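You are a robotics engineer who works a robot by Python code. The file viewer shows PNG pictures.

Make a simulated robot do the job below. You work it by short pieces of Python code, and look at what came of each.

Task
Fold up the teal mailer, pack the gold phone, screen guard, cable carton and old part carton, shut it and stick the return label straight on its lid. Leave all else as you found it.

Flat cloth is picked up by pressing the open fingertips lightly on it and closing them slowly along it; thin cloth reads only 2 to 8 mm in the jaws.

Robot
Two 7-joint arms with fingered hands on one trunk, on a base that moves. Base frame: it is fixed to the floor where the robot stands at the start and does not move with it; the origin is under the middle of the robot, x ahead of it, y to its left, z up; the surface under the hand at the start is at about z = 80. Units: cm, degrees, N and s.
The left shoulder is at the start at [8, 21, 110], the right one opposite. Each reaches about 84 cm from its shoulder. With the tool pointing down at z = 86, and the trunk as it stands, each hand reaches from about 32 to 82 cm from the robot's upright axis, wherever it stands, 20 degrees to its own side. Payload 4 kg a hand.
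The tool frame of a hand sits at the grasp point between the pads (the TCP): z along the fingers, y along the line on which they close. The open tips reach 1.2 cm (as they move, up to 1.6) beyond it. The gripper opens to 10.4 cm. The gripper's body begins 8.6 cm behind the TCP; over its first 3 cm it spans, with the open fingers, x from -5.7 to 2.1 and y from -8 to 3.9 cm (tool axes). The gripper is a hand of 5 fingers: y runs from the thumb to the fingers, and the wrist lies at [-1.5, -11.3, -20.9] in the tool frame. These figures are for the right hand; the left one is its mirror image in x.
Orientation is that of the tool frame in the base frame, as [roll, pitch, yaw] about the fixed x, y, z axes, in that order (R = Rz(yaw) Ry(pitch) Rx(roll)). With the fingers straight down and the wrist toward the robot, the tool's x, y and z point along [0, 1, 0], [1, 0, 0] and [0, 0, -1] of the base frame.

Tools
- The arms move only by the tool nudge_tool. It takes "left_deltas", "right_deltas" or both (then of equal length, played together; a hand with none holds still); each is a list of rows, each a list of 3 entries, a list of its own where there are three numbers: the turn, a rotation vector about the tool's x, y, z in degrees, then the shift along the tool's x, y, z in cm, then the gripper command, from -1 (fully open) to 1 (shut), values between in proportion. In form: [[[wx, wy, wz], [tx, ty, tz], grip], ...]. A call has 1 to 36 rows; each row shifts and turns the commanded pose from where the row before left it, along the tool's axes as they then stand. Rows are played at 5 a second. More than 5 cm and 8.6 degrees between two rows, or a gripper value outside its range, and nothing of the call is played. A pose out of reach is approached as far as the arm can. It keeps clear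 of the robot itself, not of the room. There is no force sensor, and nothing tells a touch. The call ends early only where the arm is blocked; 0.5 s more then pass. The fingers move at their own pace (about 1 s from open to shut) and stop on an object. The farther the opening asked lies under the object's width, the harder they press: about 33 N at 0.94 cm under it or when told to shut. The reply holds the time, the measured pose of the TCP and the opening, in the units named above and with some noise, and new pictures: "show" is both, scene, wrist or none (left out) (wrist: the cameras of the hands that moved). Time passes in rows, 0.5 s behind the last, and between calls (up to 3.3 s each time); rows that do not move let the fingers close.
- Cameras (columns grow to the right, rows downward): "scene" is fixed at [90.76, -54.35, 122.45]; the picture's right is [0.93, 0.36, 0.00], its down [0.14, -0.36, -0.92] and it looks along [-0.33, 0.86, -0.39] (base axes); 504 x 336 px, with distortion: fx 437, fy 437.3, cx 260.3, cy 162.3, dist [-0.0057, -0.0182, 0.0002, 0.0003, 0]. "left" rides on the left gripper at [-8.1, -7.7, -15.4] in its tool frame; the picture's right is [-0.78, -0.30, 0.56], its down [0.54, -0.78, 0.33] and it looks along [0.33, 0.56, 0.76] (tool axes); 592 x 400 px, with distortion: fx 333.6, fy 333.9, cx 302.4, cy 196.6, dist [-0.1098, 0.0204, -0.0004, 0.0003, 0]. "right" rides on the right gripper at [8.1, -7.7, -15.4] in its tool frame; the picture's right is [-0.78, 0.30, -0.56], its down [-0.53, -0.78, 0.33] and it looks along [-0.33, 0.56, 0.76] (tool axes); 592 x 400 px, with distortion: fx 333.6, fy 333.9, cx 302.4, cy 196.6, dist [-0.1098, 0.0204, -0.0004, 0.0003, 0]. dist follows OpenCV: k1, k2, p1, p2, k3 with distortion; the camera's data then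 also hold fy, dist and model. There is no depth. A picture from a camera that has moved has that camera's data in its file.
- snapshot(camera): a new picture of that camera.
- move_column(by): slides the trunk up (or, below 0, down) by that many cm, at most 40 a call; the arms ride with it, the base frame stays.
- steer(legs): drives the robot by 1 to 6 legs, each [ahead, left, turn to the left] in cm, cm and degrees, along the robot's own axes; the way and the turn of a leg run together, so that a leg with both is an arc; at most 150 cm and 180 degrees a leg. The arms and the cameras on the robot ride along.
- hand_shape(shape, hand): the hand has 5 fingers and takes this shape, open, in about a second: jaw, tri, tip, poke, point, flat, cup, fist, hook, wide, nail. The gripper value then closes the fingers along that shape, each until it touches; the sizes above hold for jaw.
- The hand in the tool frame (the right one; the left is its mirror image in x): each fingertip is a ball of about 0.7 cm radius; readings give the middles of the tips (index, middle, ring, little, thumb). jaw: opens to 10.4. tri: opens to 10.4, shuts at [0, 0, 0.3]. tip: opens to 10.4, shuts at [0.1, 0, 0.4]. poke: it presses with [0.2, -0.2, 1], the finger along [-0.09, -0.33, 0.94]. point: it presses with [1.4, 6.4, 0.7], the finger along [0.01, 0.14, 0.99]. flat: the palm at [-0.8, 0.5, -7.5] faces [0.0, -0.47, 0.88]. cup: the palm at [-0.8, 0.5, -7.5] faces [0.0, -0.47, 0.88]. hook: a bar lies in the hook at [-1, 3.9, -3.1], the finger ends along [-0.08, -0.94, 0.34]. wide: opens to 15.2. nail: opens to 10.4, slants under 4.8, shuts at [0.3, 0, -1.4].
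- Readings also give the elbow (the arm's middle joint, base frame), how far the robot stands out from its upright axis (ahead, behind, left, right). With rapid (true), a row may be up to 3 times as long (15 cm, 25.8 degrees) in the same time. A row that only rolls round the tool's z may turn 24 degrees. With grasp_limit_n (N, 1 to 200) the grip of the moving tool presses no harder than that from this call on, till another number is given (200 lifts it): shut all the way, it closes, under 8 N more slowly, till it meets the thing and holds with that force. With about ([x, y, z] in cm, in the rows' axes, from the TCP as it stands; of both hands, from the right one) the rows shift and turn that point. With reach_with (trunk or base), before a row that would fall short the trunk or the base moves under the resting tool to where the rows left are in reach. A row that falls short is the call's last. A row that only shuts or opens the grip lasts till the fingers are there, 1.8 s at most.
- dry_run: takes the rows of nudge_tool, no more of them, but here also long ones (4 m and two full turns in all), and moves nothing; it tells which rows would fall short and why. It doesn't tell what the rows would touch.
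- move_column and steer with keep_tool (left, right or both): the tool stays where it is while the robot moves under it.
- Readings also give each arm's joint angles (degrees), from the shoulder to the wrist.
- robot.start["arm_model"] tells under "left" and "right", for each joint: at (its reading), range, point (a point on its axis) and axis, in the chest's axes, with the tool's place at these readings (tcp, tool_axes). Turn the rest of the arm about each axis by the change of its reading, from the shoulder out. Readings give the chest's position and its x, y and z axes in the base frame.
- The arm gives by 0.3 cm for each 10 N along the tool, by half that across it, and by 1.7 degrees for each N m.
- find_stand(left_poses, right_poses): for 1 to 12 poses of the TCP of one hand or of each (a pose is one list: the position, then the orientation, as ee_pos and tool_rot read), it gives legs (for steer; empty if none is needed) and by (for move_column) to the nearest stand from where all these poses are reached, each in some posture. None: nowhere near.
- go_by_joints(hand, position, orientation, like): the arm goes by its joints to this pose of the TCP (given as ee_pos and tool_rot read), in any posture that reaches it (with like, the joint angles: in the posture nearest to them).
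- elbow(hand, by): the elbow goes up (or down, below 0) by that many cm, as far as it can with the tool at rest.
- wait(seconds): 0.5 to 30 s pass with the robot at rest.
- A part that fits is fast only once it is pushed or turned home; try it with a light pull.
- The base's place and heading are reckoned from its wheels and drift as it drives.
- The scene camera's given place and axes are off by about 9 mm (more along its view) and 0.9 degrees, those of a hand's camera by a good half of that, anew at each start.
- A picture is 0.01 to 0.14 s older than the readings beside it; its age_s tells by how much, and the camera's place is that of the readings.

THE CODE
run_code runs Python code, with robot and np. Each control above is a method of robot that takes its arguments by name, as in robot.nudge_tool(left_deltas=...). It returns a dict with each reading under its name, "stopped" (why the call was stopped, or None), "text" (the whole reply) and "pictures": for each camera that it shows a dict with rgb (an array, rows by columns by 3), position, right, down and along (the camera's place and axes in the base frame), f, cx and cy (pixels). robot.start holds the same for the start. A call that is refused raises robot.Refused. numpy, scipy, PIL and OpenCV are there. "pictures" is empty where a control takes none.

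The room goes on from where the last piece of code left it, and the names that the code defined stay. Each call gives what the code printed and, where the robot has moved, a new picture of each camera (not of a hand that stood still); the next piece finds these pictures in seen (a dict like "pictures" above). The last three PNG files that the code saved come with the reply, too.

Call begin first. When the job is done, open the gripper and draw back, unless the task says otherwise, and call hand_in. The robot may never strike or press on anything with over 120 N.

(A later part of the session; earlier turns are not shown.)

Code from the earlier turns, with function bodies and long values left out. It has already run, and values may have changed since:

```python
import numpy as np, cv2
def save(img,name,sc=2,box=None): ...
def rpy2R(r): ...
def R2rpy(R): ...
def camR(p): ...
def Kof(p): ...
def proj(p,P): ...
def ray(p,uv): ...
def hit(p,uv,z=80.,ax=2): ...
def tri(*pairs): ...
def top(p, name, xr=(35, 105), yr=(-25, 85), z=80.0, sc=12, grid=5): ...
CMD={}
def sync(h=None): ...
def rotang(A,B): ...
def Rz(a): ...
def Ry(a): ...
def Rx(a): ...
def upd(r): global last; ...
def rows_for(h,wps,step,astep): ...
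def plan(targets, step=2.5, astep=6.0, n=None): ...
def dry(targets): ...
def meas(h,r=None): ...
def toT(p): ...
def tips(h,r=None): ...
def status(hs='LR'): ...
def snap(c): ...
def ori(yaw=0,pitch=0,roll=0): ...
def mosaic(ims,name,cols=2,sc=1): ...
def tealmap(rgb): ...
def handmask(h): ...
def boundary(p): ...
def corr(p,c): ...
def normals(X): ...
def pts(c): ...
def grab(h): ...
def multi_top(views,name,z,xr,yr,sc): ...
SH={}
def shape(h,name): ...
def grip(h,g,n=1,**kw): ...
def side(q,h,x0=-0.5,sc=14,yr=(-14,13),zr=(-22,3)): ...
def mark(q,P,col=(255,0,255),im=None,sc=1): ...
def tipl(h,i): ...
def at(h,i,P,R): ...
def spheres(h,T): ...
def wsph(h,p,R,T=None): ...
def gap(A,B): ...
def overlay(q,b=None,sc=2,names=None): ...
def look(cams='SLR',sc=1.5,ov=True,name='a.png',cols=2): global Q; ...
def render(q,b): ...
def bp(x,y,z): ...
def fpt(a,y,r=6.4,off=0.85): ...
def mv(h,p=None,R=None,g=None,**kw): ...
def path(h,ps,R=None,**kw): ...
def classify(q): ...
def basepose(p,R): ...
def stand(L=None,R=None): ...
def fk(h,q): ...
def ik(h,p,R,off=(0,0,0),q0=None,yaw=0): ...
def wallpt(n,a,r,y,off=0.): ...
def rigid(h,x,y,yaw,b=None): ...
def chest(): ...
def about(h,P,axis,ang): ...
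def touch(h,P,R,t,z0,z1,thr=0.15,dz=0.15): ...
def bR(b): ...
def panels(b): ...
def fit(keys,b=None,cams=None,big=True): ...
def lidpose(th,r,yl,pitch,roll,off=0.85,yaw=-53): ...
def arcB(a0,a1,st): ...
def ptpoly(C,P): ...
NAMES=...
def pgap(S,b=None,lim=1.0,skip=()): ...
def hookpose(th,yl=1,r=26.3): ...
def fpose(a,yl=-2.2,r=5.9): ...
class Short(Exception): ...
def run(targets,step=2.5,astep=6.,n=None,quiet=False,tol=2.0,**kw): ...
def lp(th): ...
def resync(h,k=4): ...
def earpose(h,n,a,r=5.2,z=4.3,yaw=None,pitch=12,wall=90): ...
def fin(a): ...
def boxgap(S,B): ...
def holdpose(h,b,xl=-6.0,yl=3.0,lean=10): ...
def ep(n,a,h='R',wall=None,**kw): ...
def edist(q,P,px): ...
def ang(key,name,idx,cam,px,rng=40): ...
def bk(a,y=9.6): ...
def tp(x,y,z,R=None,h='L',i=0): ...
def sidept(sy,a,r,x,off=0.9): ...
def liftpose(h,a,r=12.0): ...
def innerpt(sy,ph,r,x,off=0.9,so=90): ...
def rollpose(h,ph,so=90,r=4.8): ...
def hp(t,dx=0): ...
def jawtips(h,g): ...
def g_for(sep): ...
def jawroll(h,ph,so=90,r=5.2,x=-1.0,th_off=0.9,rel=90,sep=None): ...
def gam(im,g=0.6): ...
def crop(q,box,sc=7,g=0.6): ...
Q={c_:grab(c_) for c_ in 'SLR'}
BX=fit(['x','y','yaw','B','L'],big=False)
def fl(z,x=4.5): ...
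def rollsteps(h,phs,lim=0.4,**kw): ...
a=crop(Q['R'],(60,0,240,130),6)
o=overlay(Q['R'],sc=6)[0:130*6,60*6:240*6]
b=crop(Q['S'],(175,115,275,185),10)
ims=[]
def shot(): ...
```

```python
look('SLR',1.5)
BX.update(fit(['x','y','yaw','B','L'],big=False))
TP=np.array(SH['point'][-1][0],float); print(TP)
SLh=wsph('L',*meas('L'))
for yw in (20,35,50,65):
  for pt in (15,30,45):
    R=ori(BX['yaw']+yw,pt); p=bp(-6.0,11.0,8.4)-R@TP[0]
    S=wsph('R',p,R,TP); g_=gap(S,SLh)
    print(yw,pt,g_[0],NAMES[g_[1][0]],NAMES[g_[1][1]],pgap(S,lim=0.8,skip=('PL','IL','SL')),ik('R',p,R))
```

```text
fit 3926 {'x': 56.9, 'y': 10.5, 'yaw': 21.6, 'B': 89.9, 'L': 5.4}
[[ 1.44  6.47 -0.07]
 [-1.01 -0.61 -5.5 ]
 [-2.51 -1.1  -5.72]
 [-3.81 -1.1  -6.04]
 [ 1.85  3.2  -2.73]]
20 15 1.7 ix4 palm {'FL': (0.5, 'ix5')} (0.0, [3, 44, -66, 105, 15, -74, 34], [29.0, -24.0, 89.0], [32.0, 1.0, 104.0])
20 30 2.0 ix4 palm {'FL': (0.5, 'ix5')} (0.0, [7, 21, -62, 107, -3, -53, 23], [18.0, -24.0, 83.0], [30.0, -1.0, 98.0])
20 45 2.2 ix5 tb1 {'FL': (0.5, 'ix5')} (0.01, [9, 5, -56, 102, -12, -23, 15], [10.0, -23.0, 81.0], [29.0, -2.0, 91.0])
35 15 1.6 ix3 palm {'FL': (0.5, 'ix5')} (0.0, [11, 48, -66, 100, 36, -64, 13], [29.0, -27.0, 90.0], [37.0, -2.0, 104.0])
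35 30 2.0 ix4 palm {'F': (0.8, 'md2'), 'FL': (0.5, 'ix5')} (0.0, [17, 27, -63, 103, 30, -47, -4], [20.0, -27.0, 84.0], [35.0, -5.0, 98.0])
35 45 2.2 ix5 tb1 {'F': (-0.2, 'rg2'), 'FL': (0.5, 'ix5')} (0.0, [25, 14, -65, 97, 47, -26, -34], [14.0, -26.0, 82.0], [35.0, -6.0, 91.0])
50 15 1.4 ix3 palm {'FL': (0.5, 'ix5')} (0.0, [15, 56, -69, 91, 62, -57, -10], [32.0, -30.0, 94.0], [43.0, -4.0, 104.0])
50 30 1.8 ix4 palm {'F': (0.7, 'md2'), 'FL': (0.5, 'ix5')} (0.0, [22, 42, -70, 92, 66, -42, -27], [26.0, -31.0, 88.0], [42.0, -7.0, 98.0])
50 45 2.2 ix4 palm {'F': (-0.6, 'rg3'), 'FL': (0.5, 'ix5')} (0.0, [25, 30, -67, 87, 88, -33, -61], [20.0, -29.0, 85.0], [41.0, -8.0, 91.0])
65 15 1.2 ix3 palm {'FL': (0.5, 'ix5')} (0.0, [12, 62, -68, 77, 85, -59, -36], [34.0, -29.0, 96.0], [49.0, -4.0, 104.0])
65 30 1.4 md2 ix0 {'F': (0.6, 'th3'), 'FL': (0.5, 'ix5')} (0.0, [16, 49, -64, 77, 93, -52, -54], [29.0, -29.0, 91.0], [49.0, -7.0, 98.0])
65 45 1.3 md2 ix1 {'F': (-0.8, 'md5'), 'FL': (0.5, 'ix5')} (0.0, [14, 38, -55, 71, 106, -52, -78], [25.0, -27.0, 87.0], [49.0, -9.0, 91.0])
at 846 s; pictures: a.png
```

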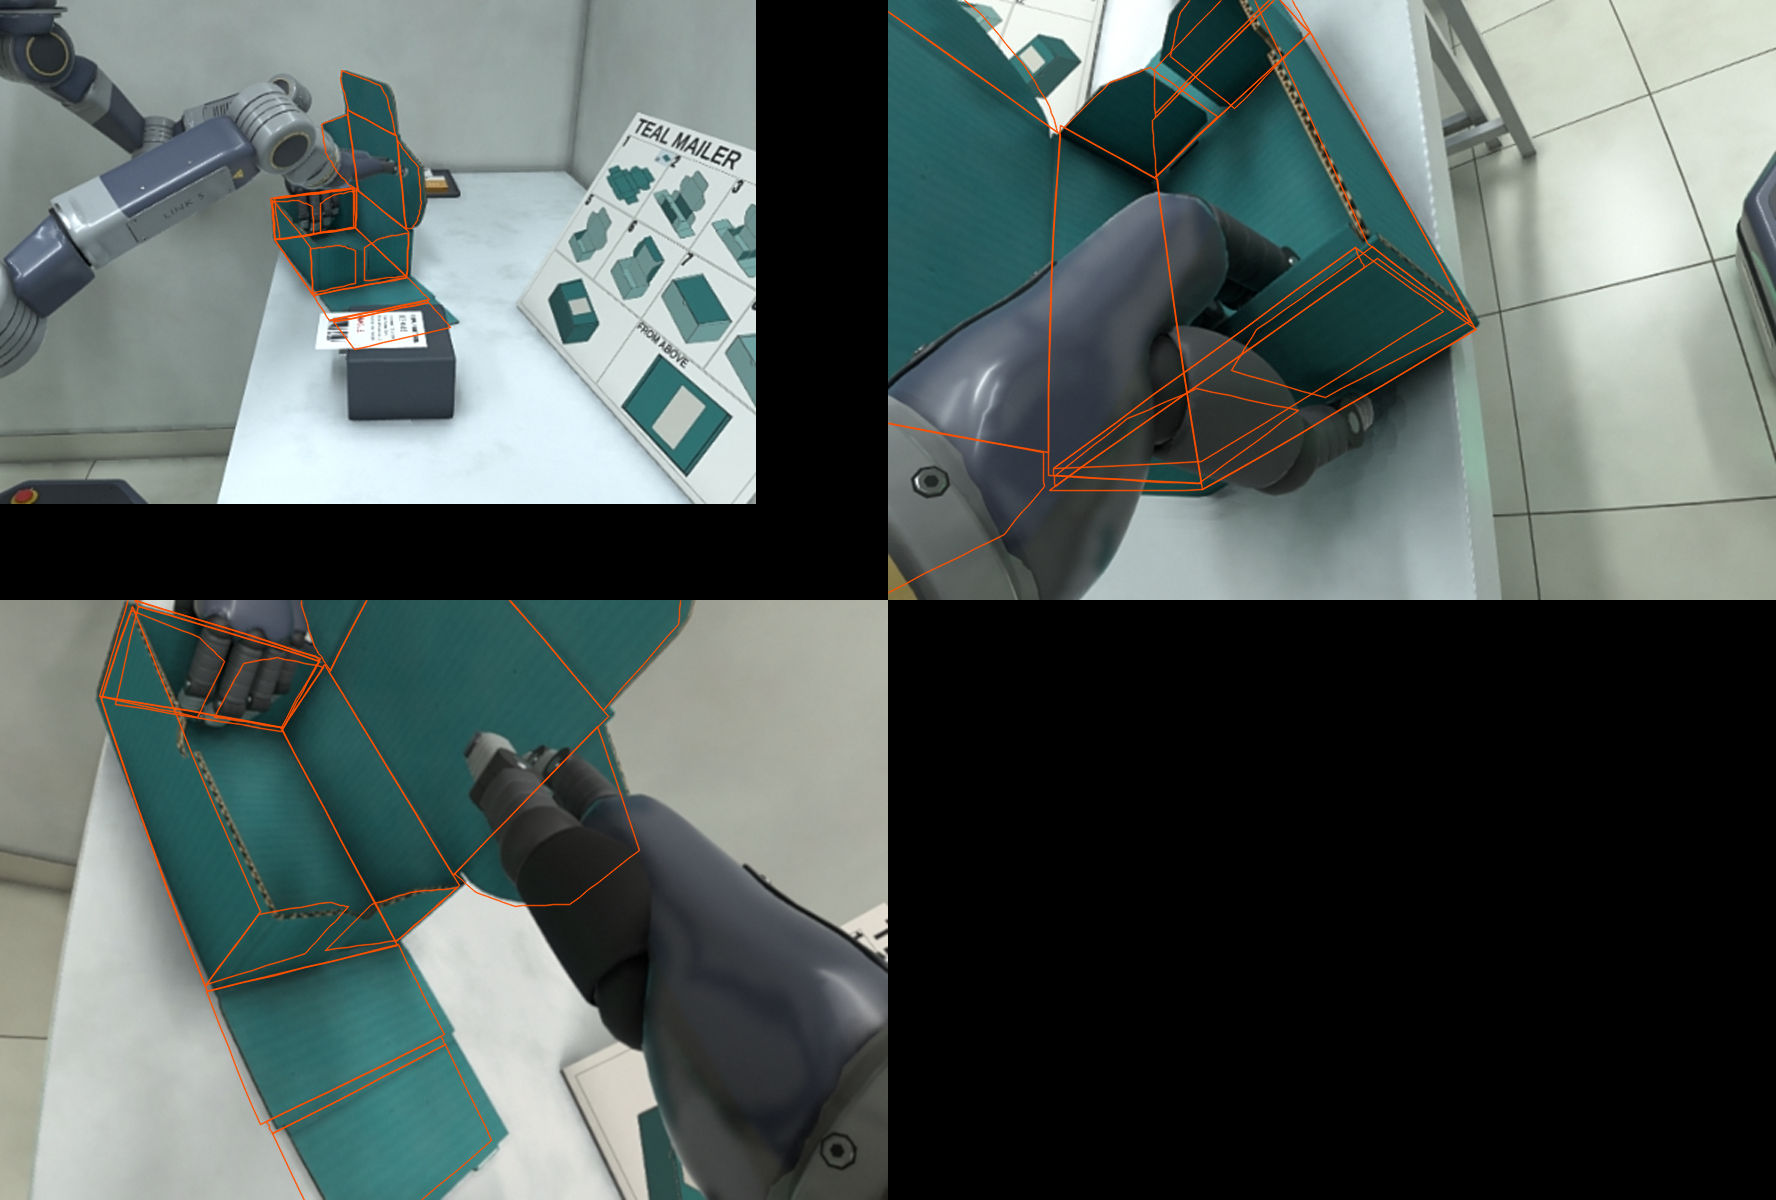

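```python
mv('R',CMD['R'][0]+np.array([-4,-1,2]),quiet=True)
shape('R','point')
RP=ori(BX['yaw']+35,22)
def pt(x,y,z,R=None,h='R'):
    R=RP if R is None else R
    return (bp(x,y,z)-R@tipl(h,0),R,None)
tg=[pt(-8,-2,16),pt(-8,7,12.5),pt(-6.1,11.0,10.5)]
for t in tg:
    S=wsph('R',t[0],t[1]); print(gap(S,SLh),pgap(S,lim=1.5),ik('R',t[0],t[1]))
run({'R':tg},step=2.5)
look('SLR',1.5)
```

```text
(np.float64(11.2), (21, 9)) {} (0.0, [38, 53, -65, 110, 60, -62, -3], [26.0, -37.0, 92.0], [39.0, -16.0, 109.0])
(np.float64(4.1), (21, 9)) {} (0.0, [23, 44, -67, 110, 40, -62, 7], [26.0, -31.0, 89.0], [36.0, -8.0, 105.0])
(np.float64(1.3), (21, 8)) {} (0.0, [14, 43, -66, 104, 33, -59, 11], [27.0, -28.0, 88.0], [36.0, -3.0, 103.0])
R pos [45.   12.73 88.15] err [-0.05 -0.07 -0.04] aerr 0.6 open 0.01 j [18, 48, -74, 105, 33, -54, 17] elb [ 27. -30.  92.]
at 851 s; pictures: scene, right, left, a.png
```

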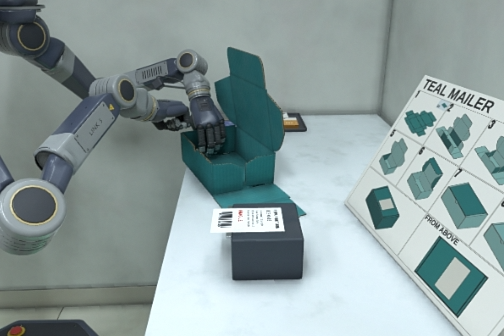

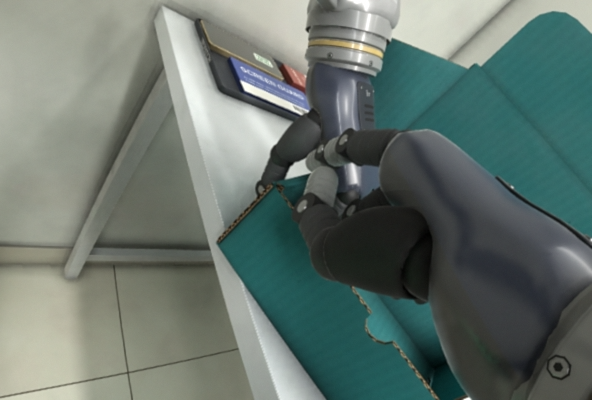

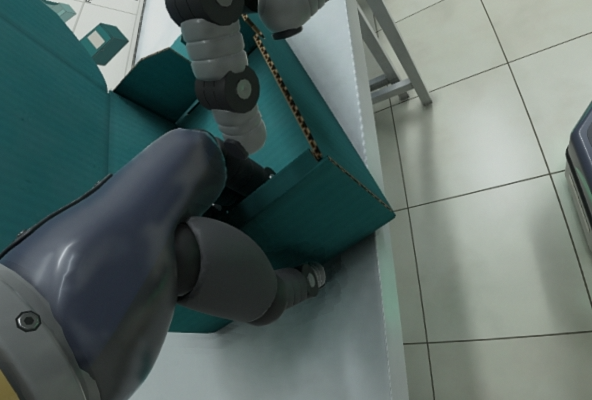

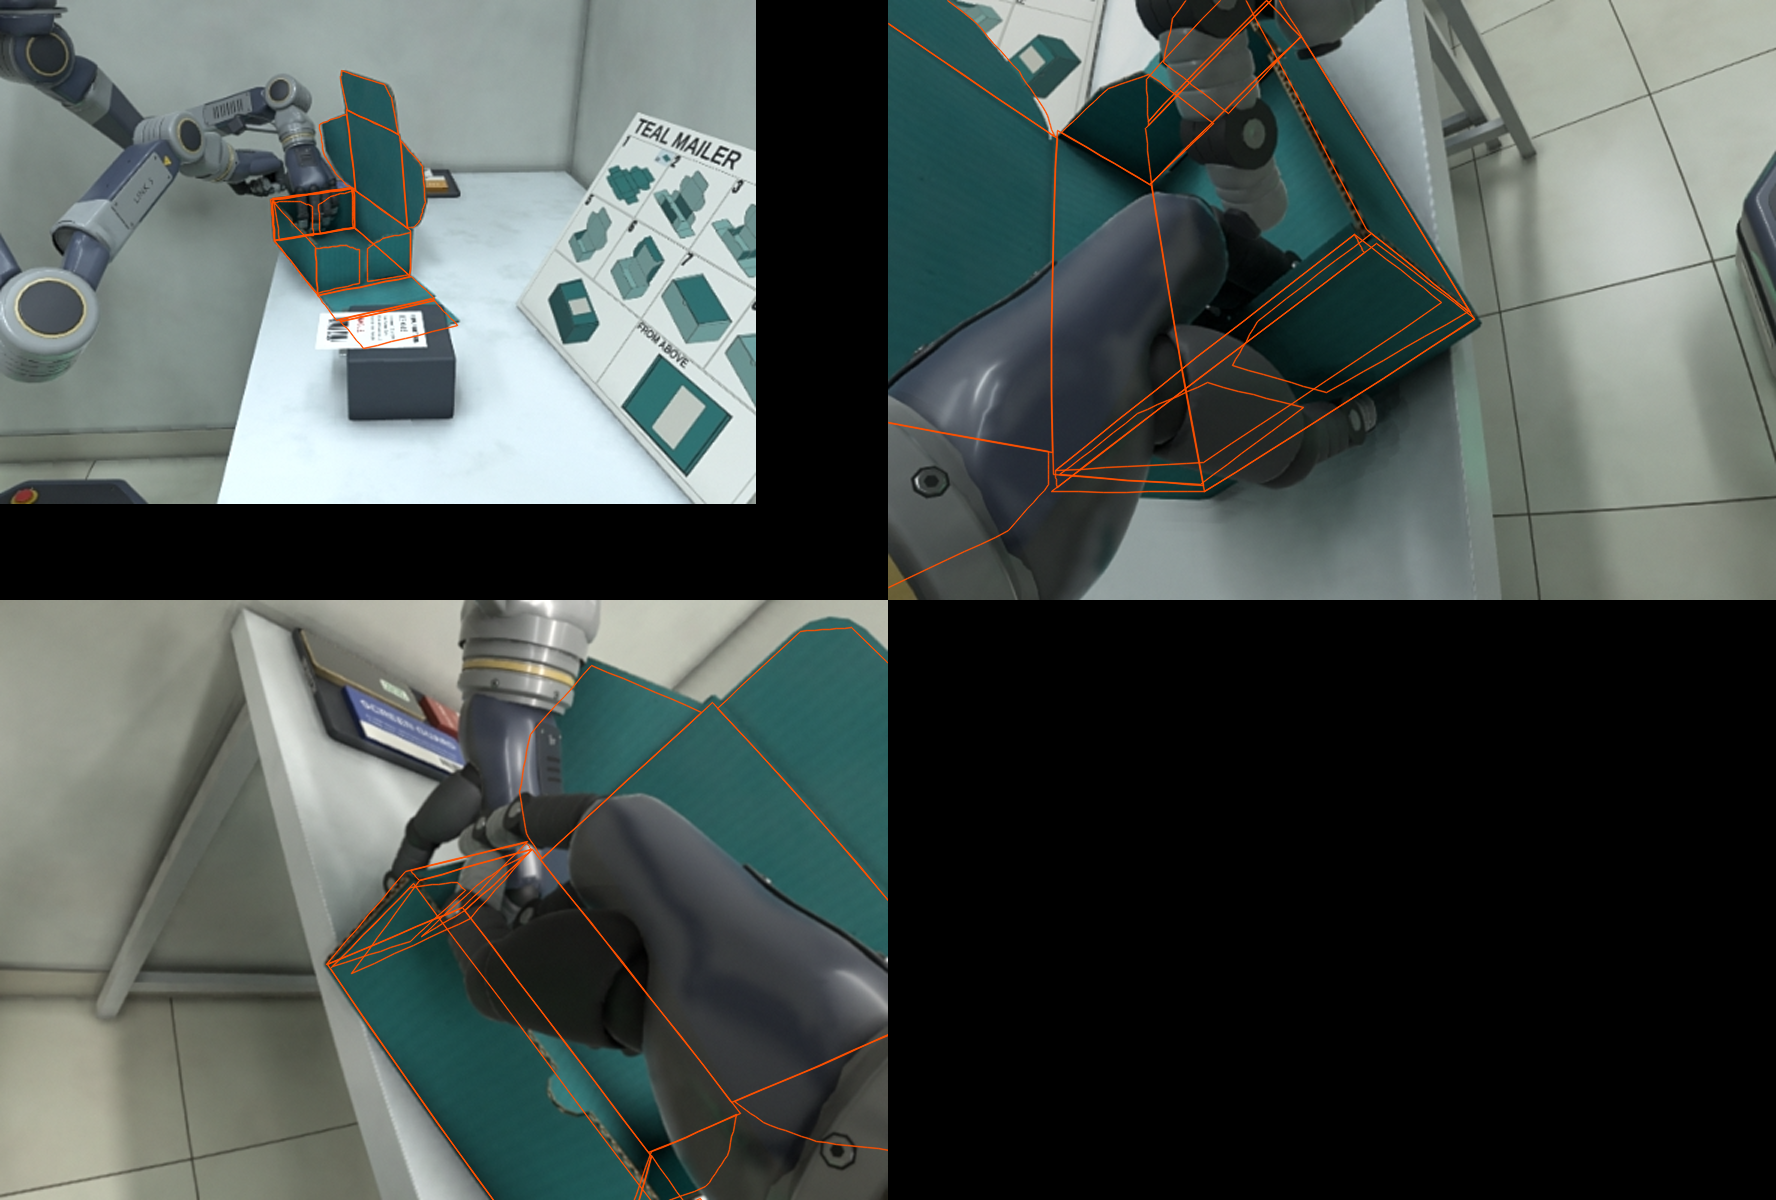

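```python
def loc(P): return np.round((np.asarray(P)-bp(0,0,0))@Rz(BX['yaw']),2)
mosaic([crop(Q['R'],(245,150,335,220),11),crop(Q['L'],(270,130,360,200),11)],'c.png')
print(loc(tips('R')[0]))
```

```text
[-6.31 10.94 10.38]
at 851 s; pictures: c.png
```

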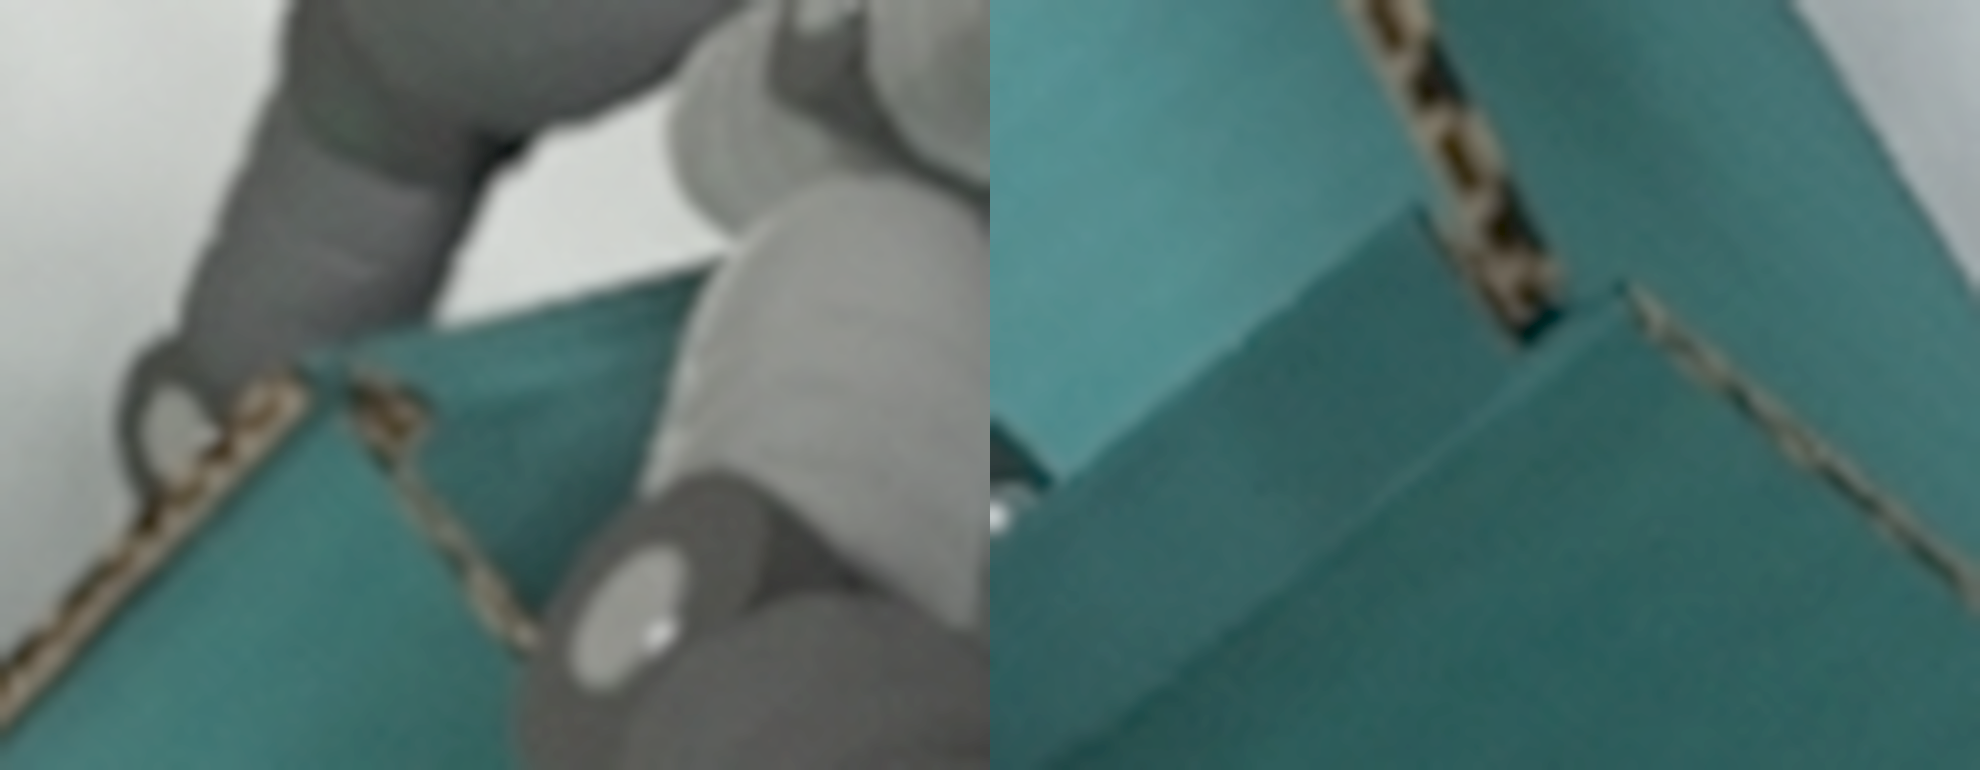

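View /workdir/runs/start0/c.png

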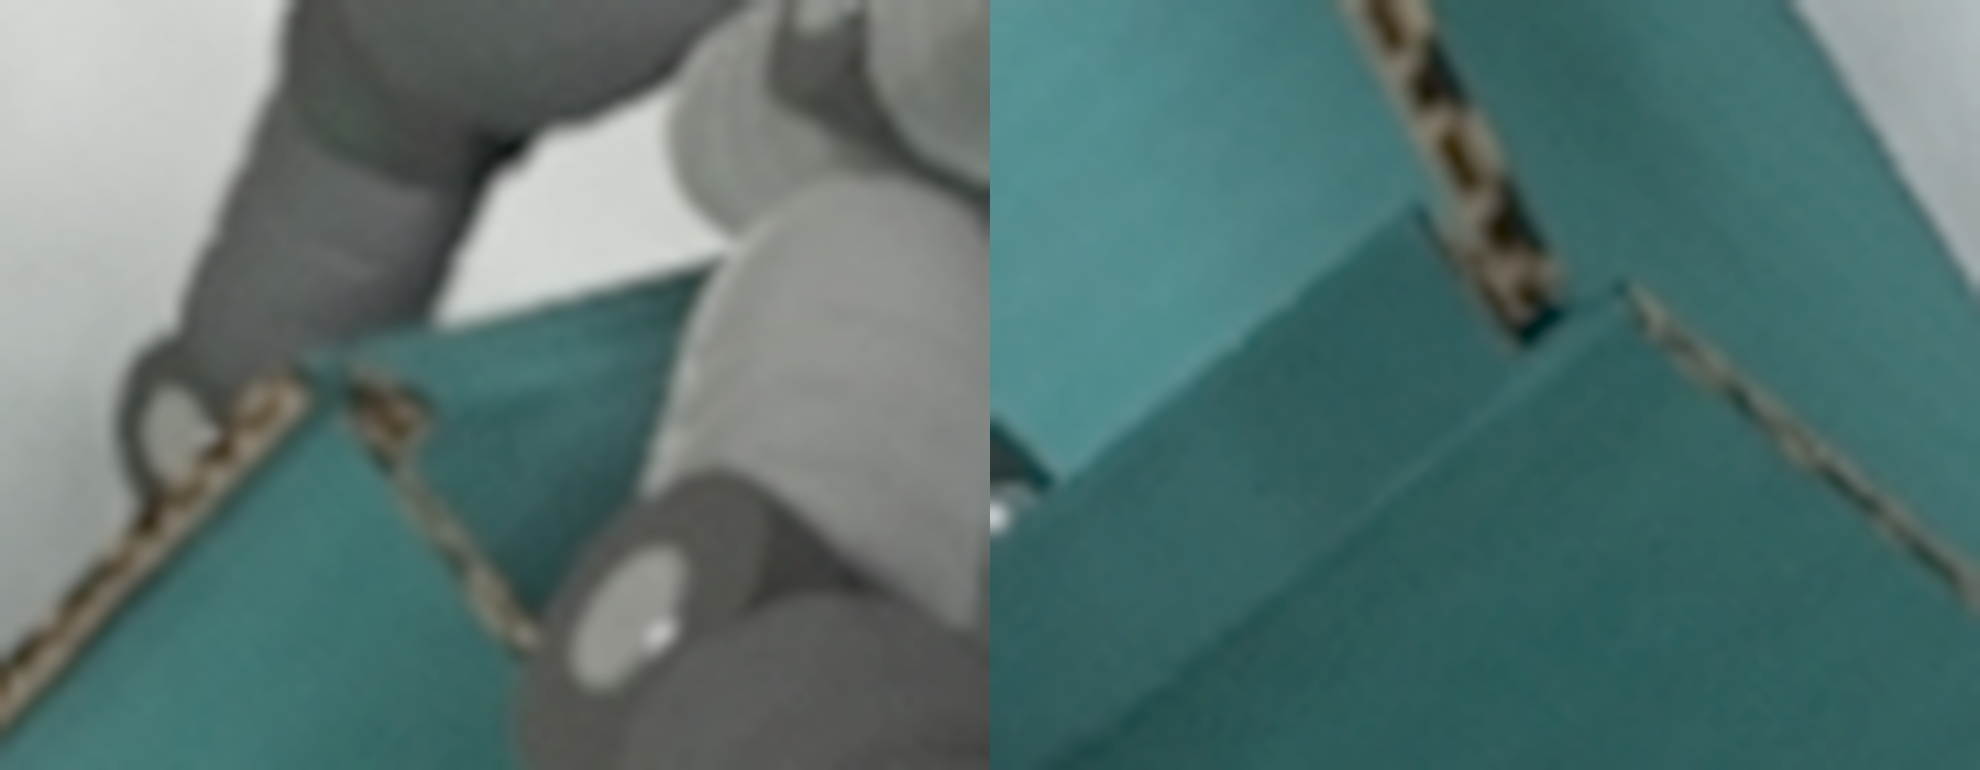

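```python
def px(c,box,sc): return (box[0]+(c[0]+.5)/sc-.5,box[1]+(c[1]+.5)/sc-.5)
bR_=(245,150);bL_=(270,130)
for n,a,b in (('spine inner top',(432,402),(1420-990,207)),('spine outer top',(352,366),(1525-990,348)),('outer wall corner',(280,368),(1625-990,287)),('front wall corner',(340,405),(1562-990,305))):
    X,e=tri((Q['R'],px(a,bR_,11)),(Q['L'],px(b,bL_,11))); print(n,loc(X),e)
```

```text
spine inner top [-7.19 11.08  7.84] [0.09, 0.09]
spine outer top [-7.21 11.61  7.54] [0.1, 0.1]
outer wall corner [-7.67 11.72  7.49] [0.01, 0.01]
front wall corner [-7.36 11.44  7.39] [0.1, 0.1]
at 851 s; pictures: none, as the robot has not moved
```

```python
mv('L',CMD['L'][0]+[0,0,0.3],quiet=True)
grip('L',1.0,grasp_limit_n=7); status('L')
ims=[]
def shot():
    global Q
    Q={c:grab(c) for c in 'SLR'}
    ims.append(crop(Q['R'],(235,140,345,220),6)); ims.append(crop(Q['L'],(260,130,370,210),6)); ims.append(crop(Q['S'],(180,117,246,165),10))
mv('R',*pt(-5.9,11.2,9.0),step=0.7); shot()
for z in (8.4,8.0,7.6):
    mv('R',*pt(-5.9,11.2,z),step=0.3); print(loc(tips('R')[0]),tipl('R',0)); shot()
mosaic(ims,'c.png',cols=3)
```

```text
L pos [50.82 20.05 81.93] err [ 0.02 -0.25 -0.21] aerr 0.5 open 0.72 j [53, 52, -61, 86, 75, -85, -51] elb [20. 40. 92.]
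R pos [45.14 13.03 86.78] err [-0.13 -0.07 -0.03] aerr 0.5 open 0.01 j [19, 46, -75, 103, 32, -52, 16] elb [ 26. -30.  91.]
R pos [45.25 12.96 86.39] err [-0.02 -0.14  0.18] aerr 0.5 open 0.01 j [19, 46, -76, 103, 31, -51, 17] elb [ 26. -30.  91.]
[-5.91 11.09  8.61] [1.42 6.36 0.06]
R pos [45.13 13.07 85.98] err [-0.07  0.02  0.16] aerr 0.7 open 0.01 j [20, 45, -77, 103, 31, -50, 16] elb [ 26. -30.  91.]
[-5.92 11.32  8.42] [ 1.46  6.53 -0.08]
R pos [45.08 12.98 85.61] err [-0.1   0.04  0.38] aerr 1.5 open 0.01 j [20, 44, -77, 103, 30, -48, 15] elb [ 25. -30.  90.]
[-5.98 11.15  8.27] [ 1.35  6.58 -0.21]
at 856 s; pictures: scene, right, c.png
```

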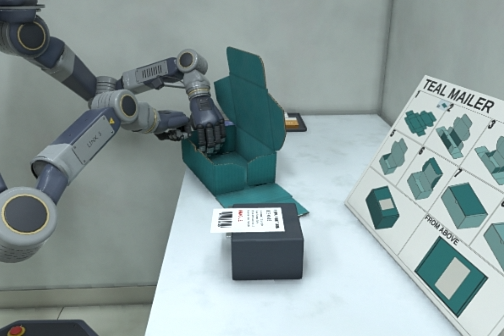

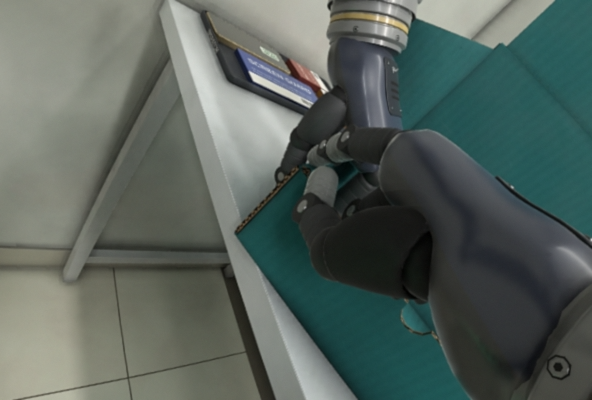

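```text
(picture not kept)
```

```python
ims=[]
mv('R',*pt(-5.9,11.2,8.9),step=0.7,quiet=True)
grip('L',0.74)
mv('L',CMD['L'][0]+[0,0,1.3],quiet=True)
grip('L',1.0,grasp_limit_n=7); status('L')
tP=np.array([1.44,6.47,-0.07])
def pt(x,y,z,R=None,h='R'):
    R=RP if R is None else R
    return (bp(x,y,z)-R@(tP*[1 if h=='R' else -1,1,1]),R,None)
mv('R',*pt(-5.6,11.15,8.6),step=0.7,quiet=True); shot()
for z in (7.9,7.3,6.9):
    run({'R':[pt(-5.6,11.15,z)],'L':[(CMD['L'][0]-[0,0,0.4],None,None)]},step=0.3); print(loc(tips('R')[0]),tipl('R',0)); shot()
mosaic(ims,'c.png',cols=3)
```

```text
L pos [50.92 20.19 83.19] err [ 0.12 -0.11 -0.25] aerr 0.4 open 1.37 j [52, 53, -60, 86, 76, -86, -50] elb [20. 40. 93.]
R pos [45.39 13.   85.71] err [-0.1  -0.06  0.15] aerr 0.8 open 0.0 j [20, 45, -76, 102, 31, -49, 15] elb [ 26. -30.  90.]
L pos [50.75 19.95 83.06] err [-0.05 -0.35  0.02] aerr 0.5 open 1.15 j [52, 53, -60, 86, 76, -86, -50] elb [20. 40. 93.]
[-5.74 11.1   8.23] [ 1.42  6.51 -0.16]
R pos [45.47 13.09 85.25] err [-0.02  0.03  0.29] aerr 1.2 open 0.0 j [20, 44, -77, 102, 31, -48, 15] elb [ 25. -30.  90.]
L pos [50.81 20.08 82.91] err [ 0.01 -0.23  0.27] aerr 0.5 open 1.19 j [52, 52, -60, 86, 76, -86, -51] elb [20. 40. 93.]
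[-5.67 11.29  7.87] [ 1.55  6.59 -0.19]
R pos [45.38 13.19 84.87] err [-0.11  0.13  0.31] aerr 1.2 open 0.0 j [20, 44, -77, 101, 31, -48, 14] elb [ 25. -30.  90.]
L pos [50.77 19.99 82.54] err [-0.03 -0.31  0.3 ] aerr 0.5 open 1.2 j [52, 52, -61, 86, 76, -85, -51] elb [20. 40. 93.]
[-5.8  11.28  7.3 ] [ 1.45  6.39 -0.08]
at 863 s; pictures: scene, right, left, c.png
```

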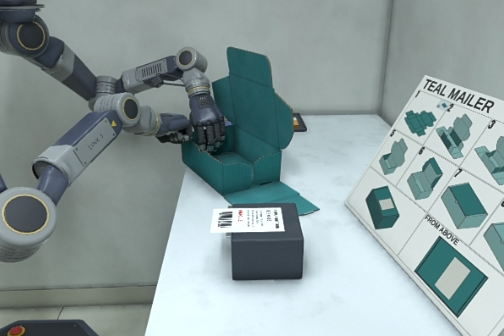

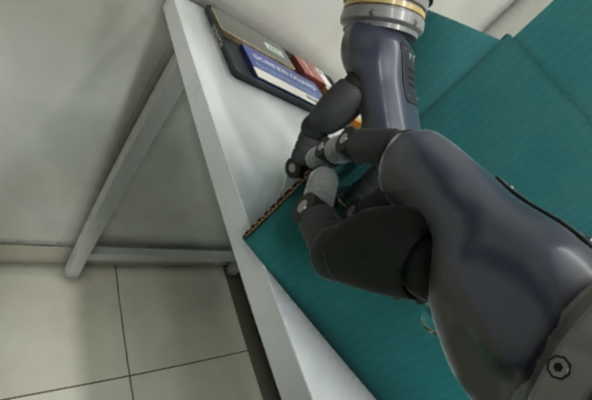

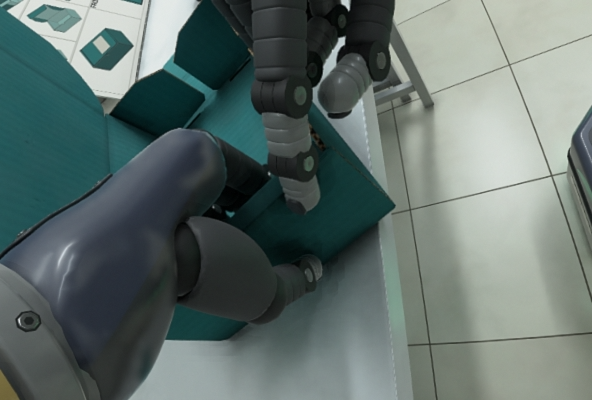

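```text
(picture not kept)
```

```python
mv('R',*pt(-6.1,11.3,10.3),step=1.0,quiet=True)
look('SLR',1.5,ov=False)
BX.update(PL=62,IL=118,SL=90)
BX.update(fit(['x','y','yaw','B','L'],b=dict(BX,x=58,y=11,yaw=29),big=True))
status()
mosaic([crop(Q['R'],(245,150,335,220),11),crop(Q['L'],(290,130,380,200),11),overlay(Q['L'],sc=1.6),overlay(Q['S'],sc=1.9)],'c.png')
```

```text
fit 2277 {'x': 58.2, 'y': 11.3, 'yaw': 31.9, 'B': 88.5, 'L': 7.2}
L pos [50.91 19.91 82.28] err [ 0.11 -0.39  0.04] aerr 0.4 open 1.11 j [52, 52, -61, 86, 75, -85, -51] elb [20. 40. 93.]
R pos [44.91 12.69 87.99] err [-0.06 -0.32  0.03] aerr 0.6 open 0.0 j [18, 47, -74, 105, 32, -54, 17] elb [ 27. -30.  91.]
at 865 s; pictures: scene, right, a.png, c.png
```

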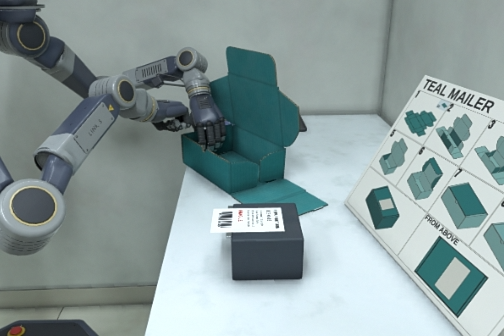

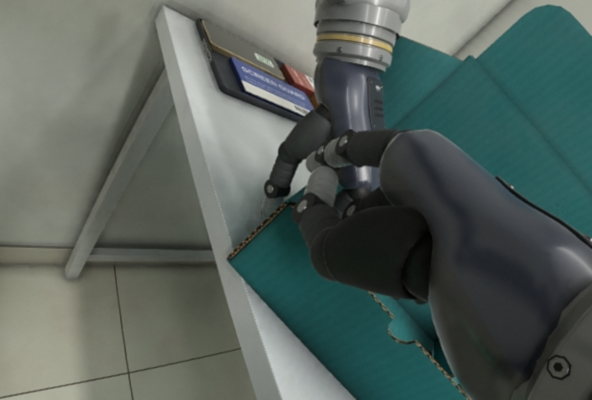

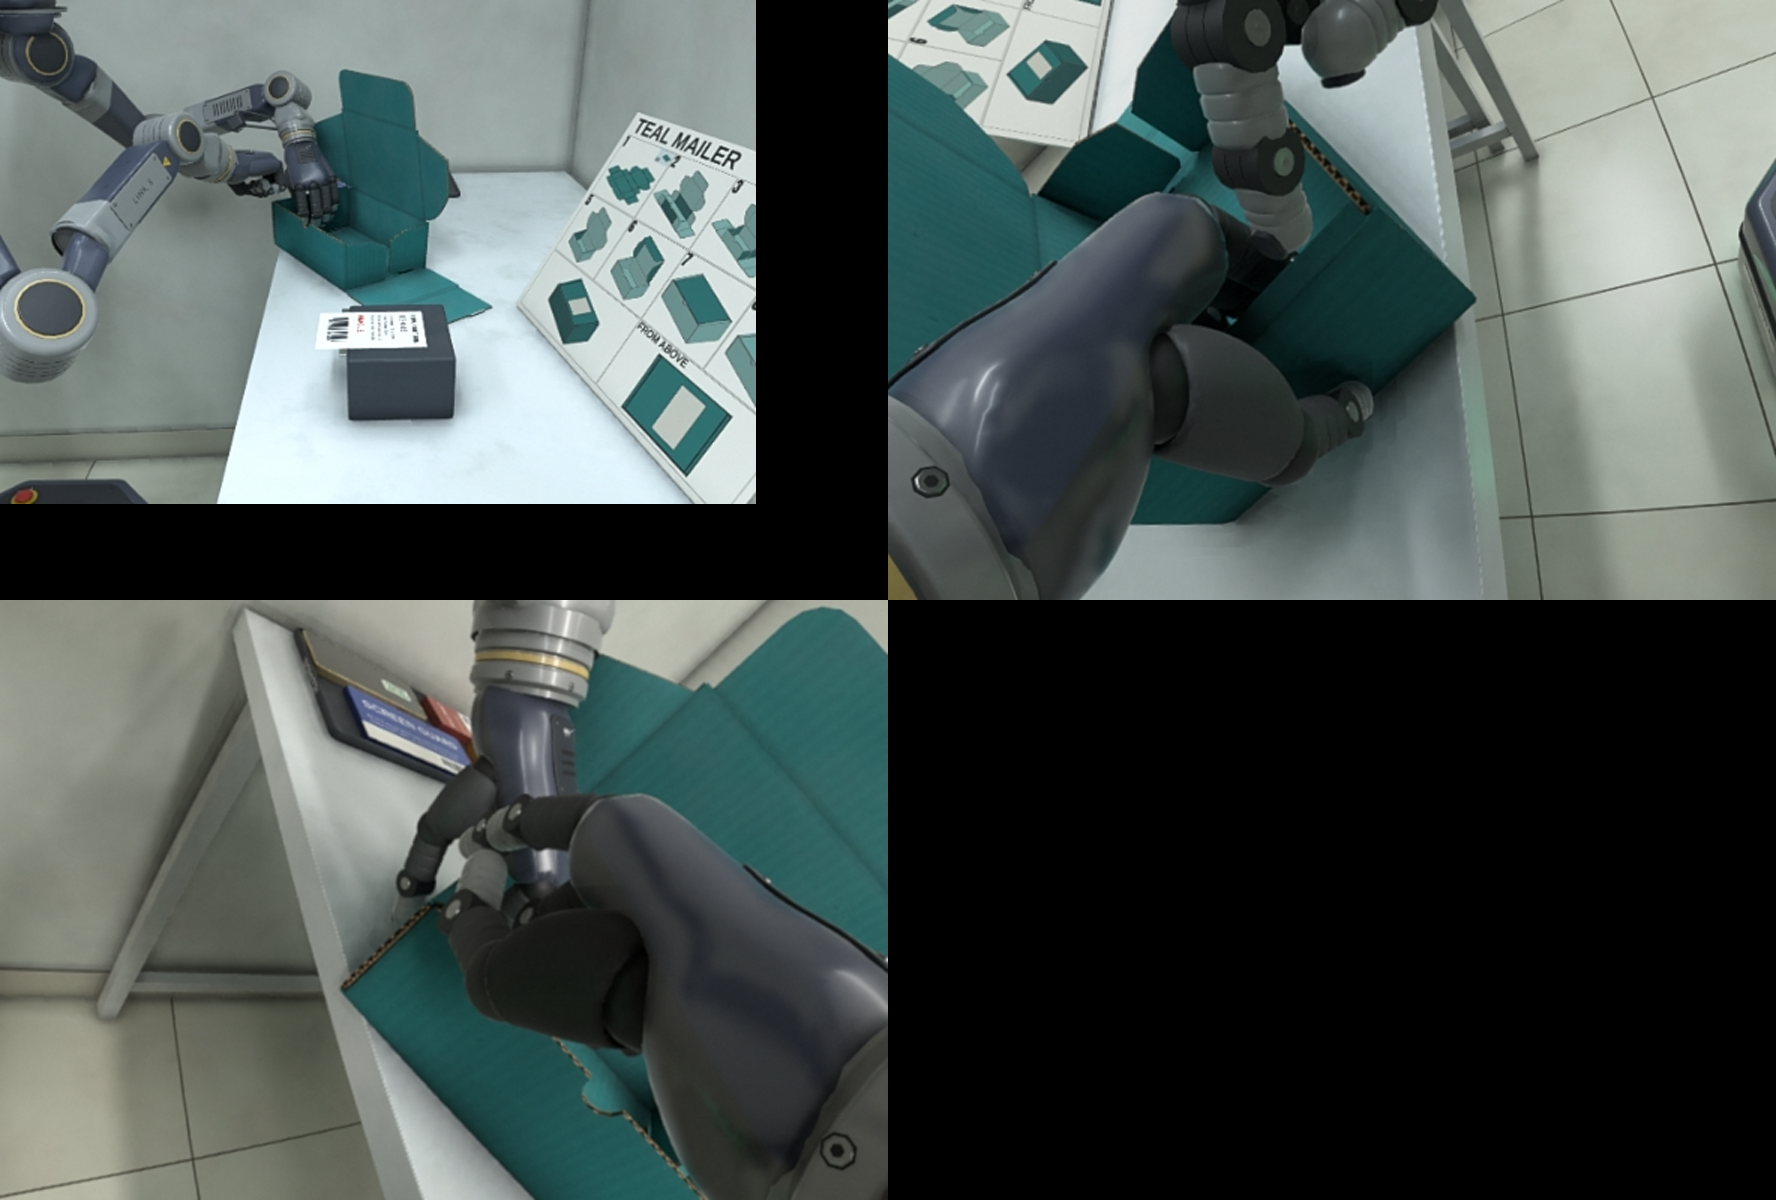

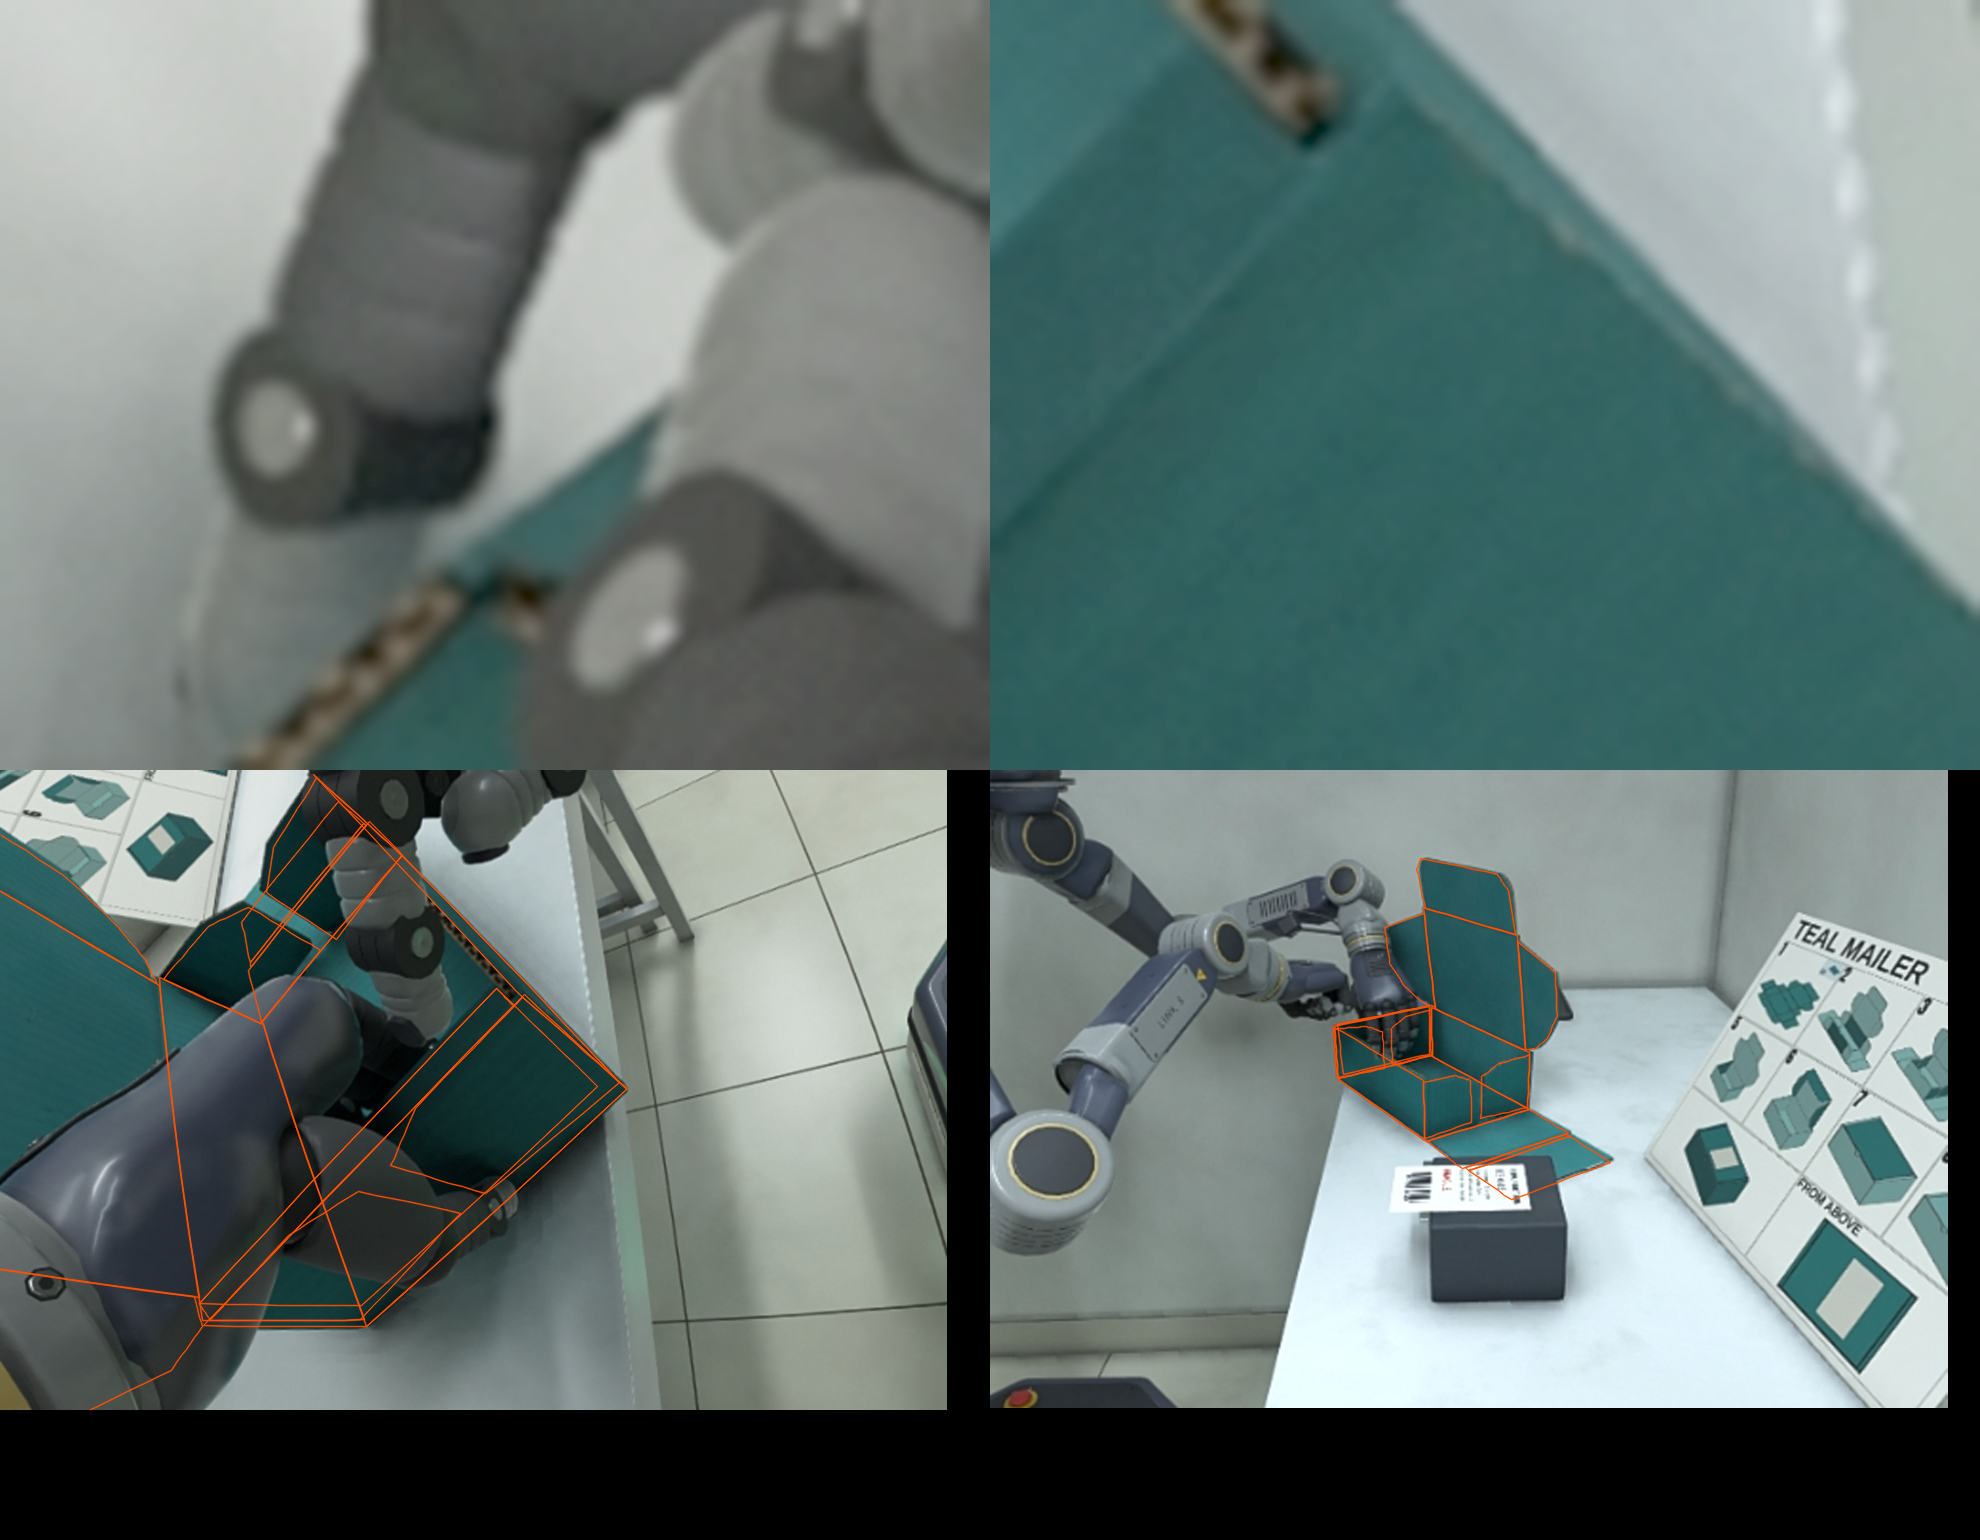

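```python
SLh=wsph('L',*meas('L'))
RP=ori(BX['yaw']+20,20)
for z in (10,8.6,7.5):
    t=pt(-5.5,10.9,z); S=wsph('R',t[0],t[1]); g_=gap(S,SLh); print(g_[0],NAMES[g_[1][0]],NAMES[g_[1][1]],pgap(S,lim=0.8,skip=('PL','IL','SL')),ik('R',t[0],t[1]))
ims=[]
def shot():
    global Q
    Q={c:grab(c) for c in 'SLR'}
    ims.append(crop(Q['R'],(235,140,345,220),6)); ims.append(crop(Q['L'],(250,115,360,195),6)); ims.append(crop(Q['S'],(180,117,246,165),10))
mv('R',*pt(-5.5,10.9,10),quiet=True)
for z in (8.7,8.0):
    mv('R',*pt(-5.5,10.9,z),step=0.5); print(loc(tips('R')[0]),tipl('R',0)); shot()
mosaic(ims,'c.png',cols=3)
```

```text
1.5 ix4 palm {} (0.0, [16, 48, -73, 105, 29, -59, 22], [29.0, -29.0, 91.0], [35.0, -3.0, 104.0])
1.6 ix5 ix0 {'FL': (0.6, 'ix5')} (0.0, [17, 46, -74, 104, 28, -58, 22], [28.0, -29.0, 90.0], [35.0, -3.0, 102.0])
1.6 ix4 ix0 {'FL': (-0.3, 'ix5')} (0.0, [18, 45, -75, 103, 27, -56, 21], [27.0, -29.0, 89.0], [35.0, -3.0, 101.0])
R pos [45.13 11.81 86.54] err [-0.06 -0.21 -0.03] aerr 0.7 open 0.0 j [19, 45, -75, 105, 26, -56, 22] elb [ 26. -30.  90.]
[-5.84 10.48  8.57] [1.23 6.2  0.01]
R pos [45.13 11.85 86.1 ] err [-0.06 -0.17  0.23] aerr 1.3 open 0.0 j [19, 44, -76, 105, 26, -55, 21] elb [ 25. -30.  90.]
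[-5.65 10.67  8.45] [ 1.34  6.5  -0.15]
at 867 s; pictures: scene, right, c.png
```

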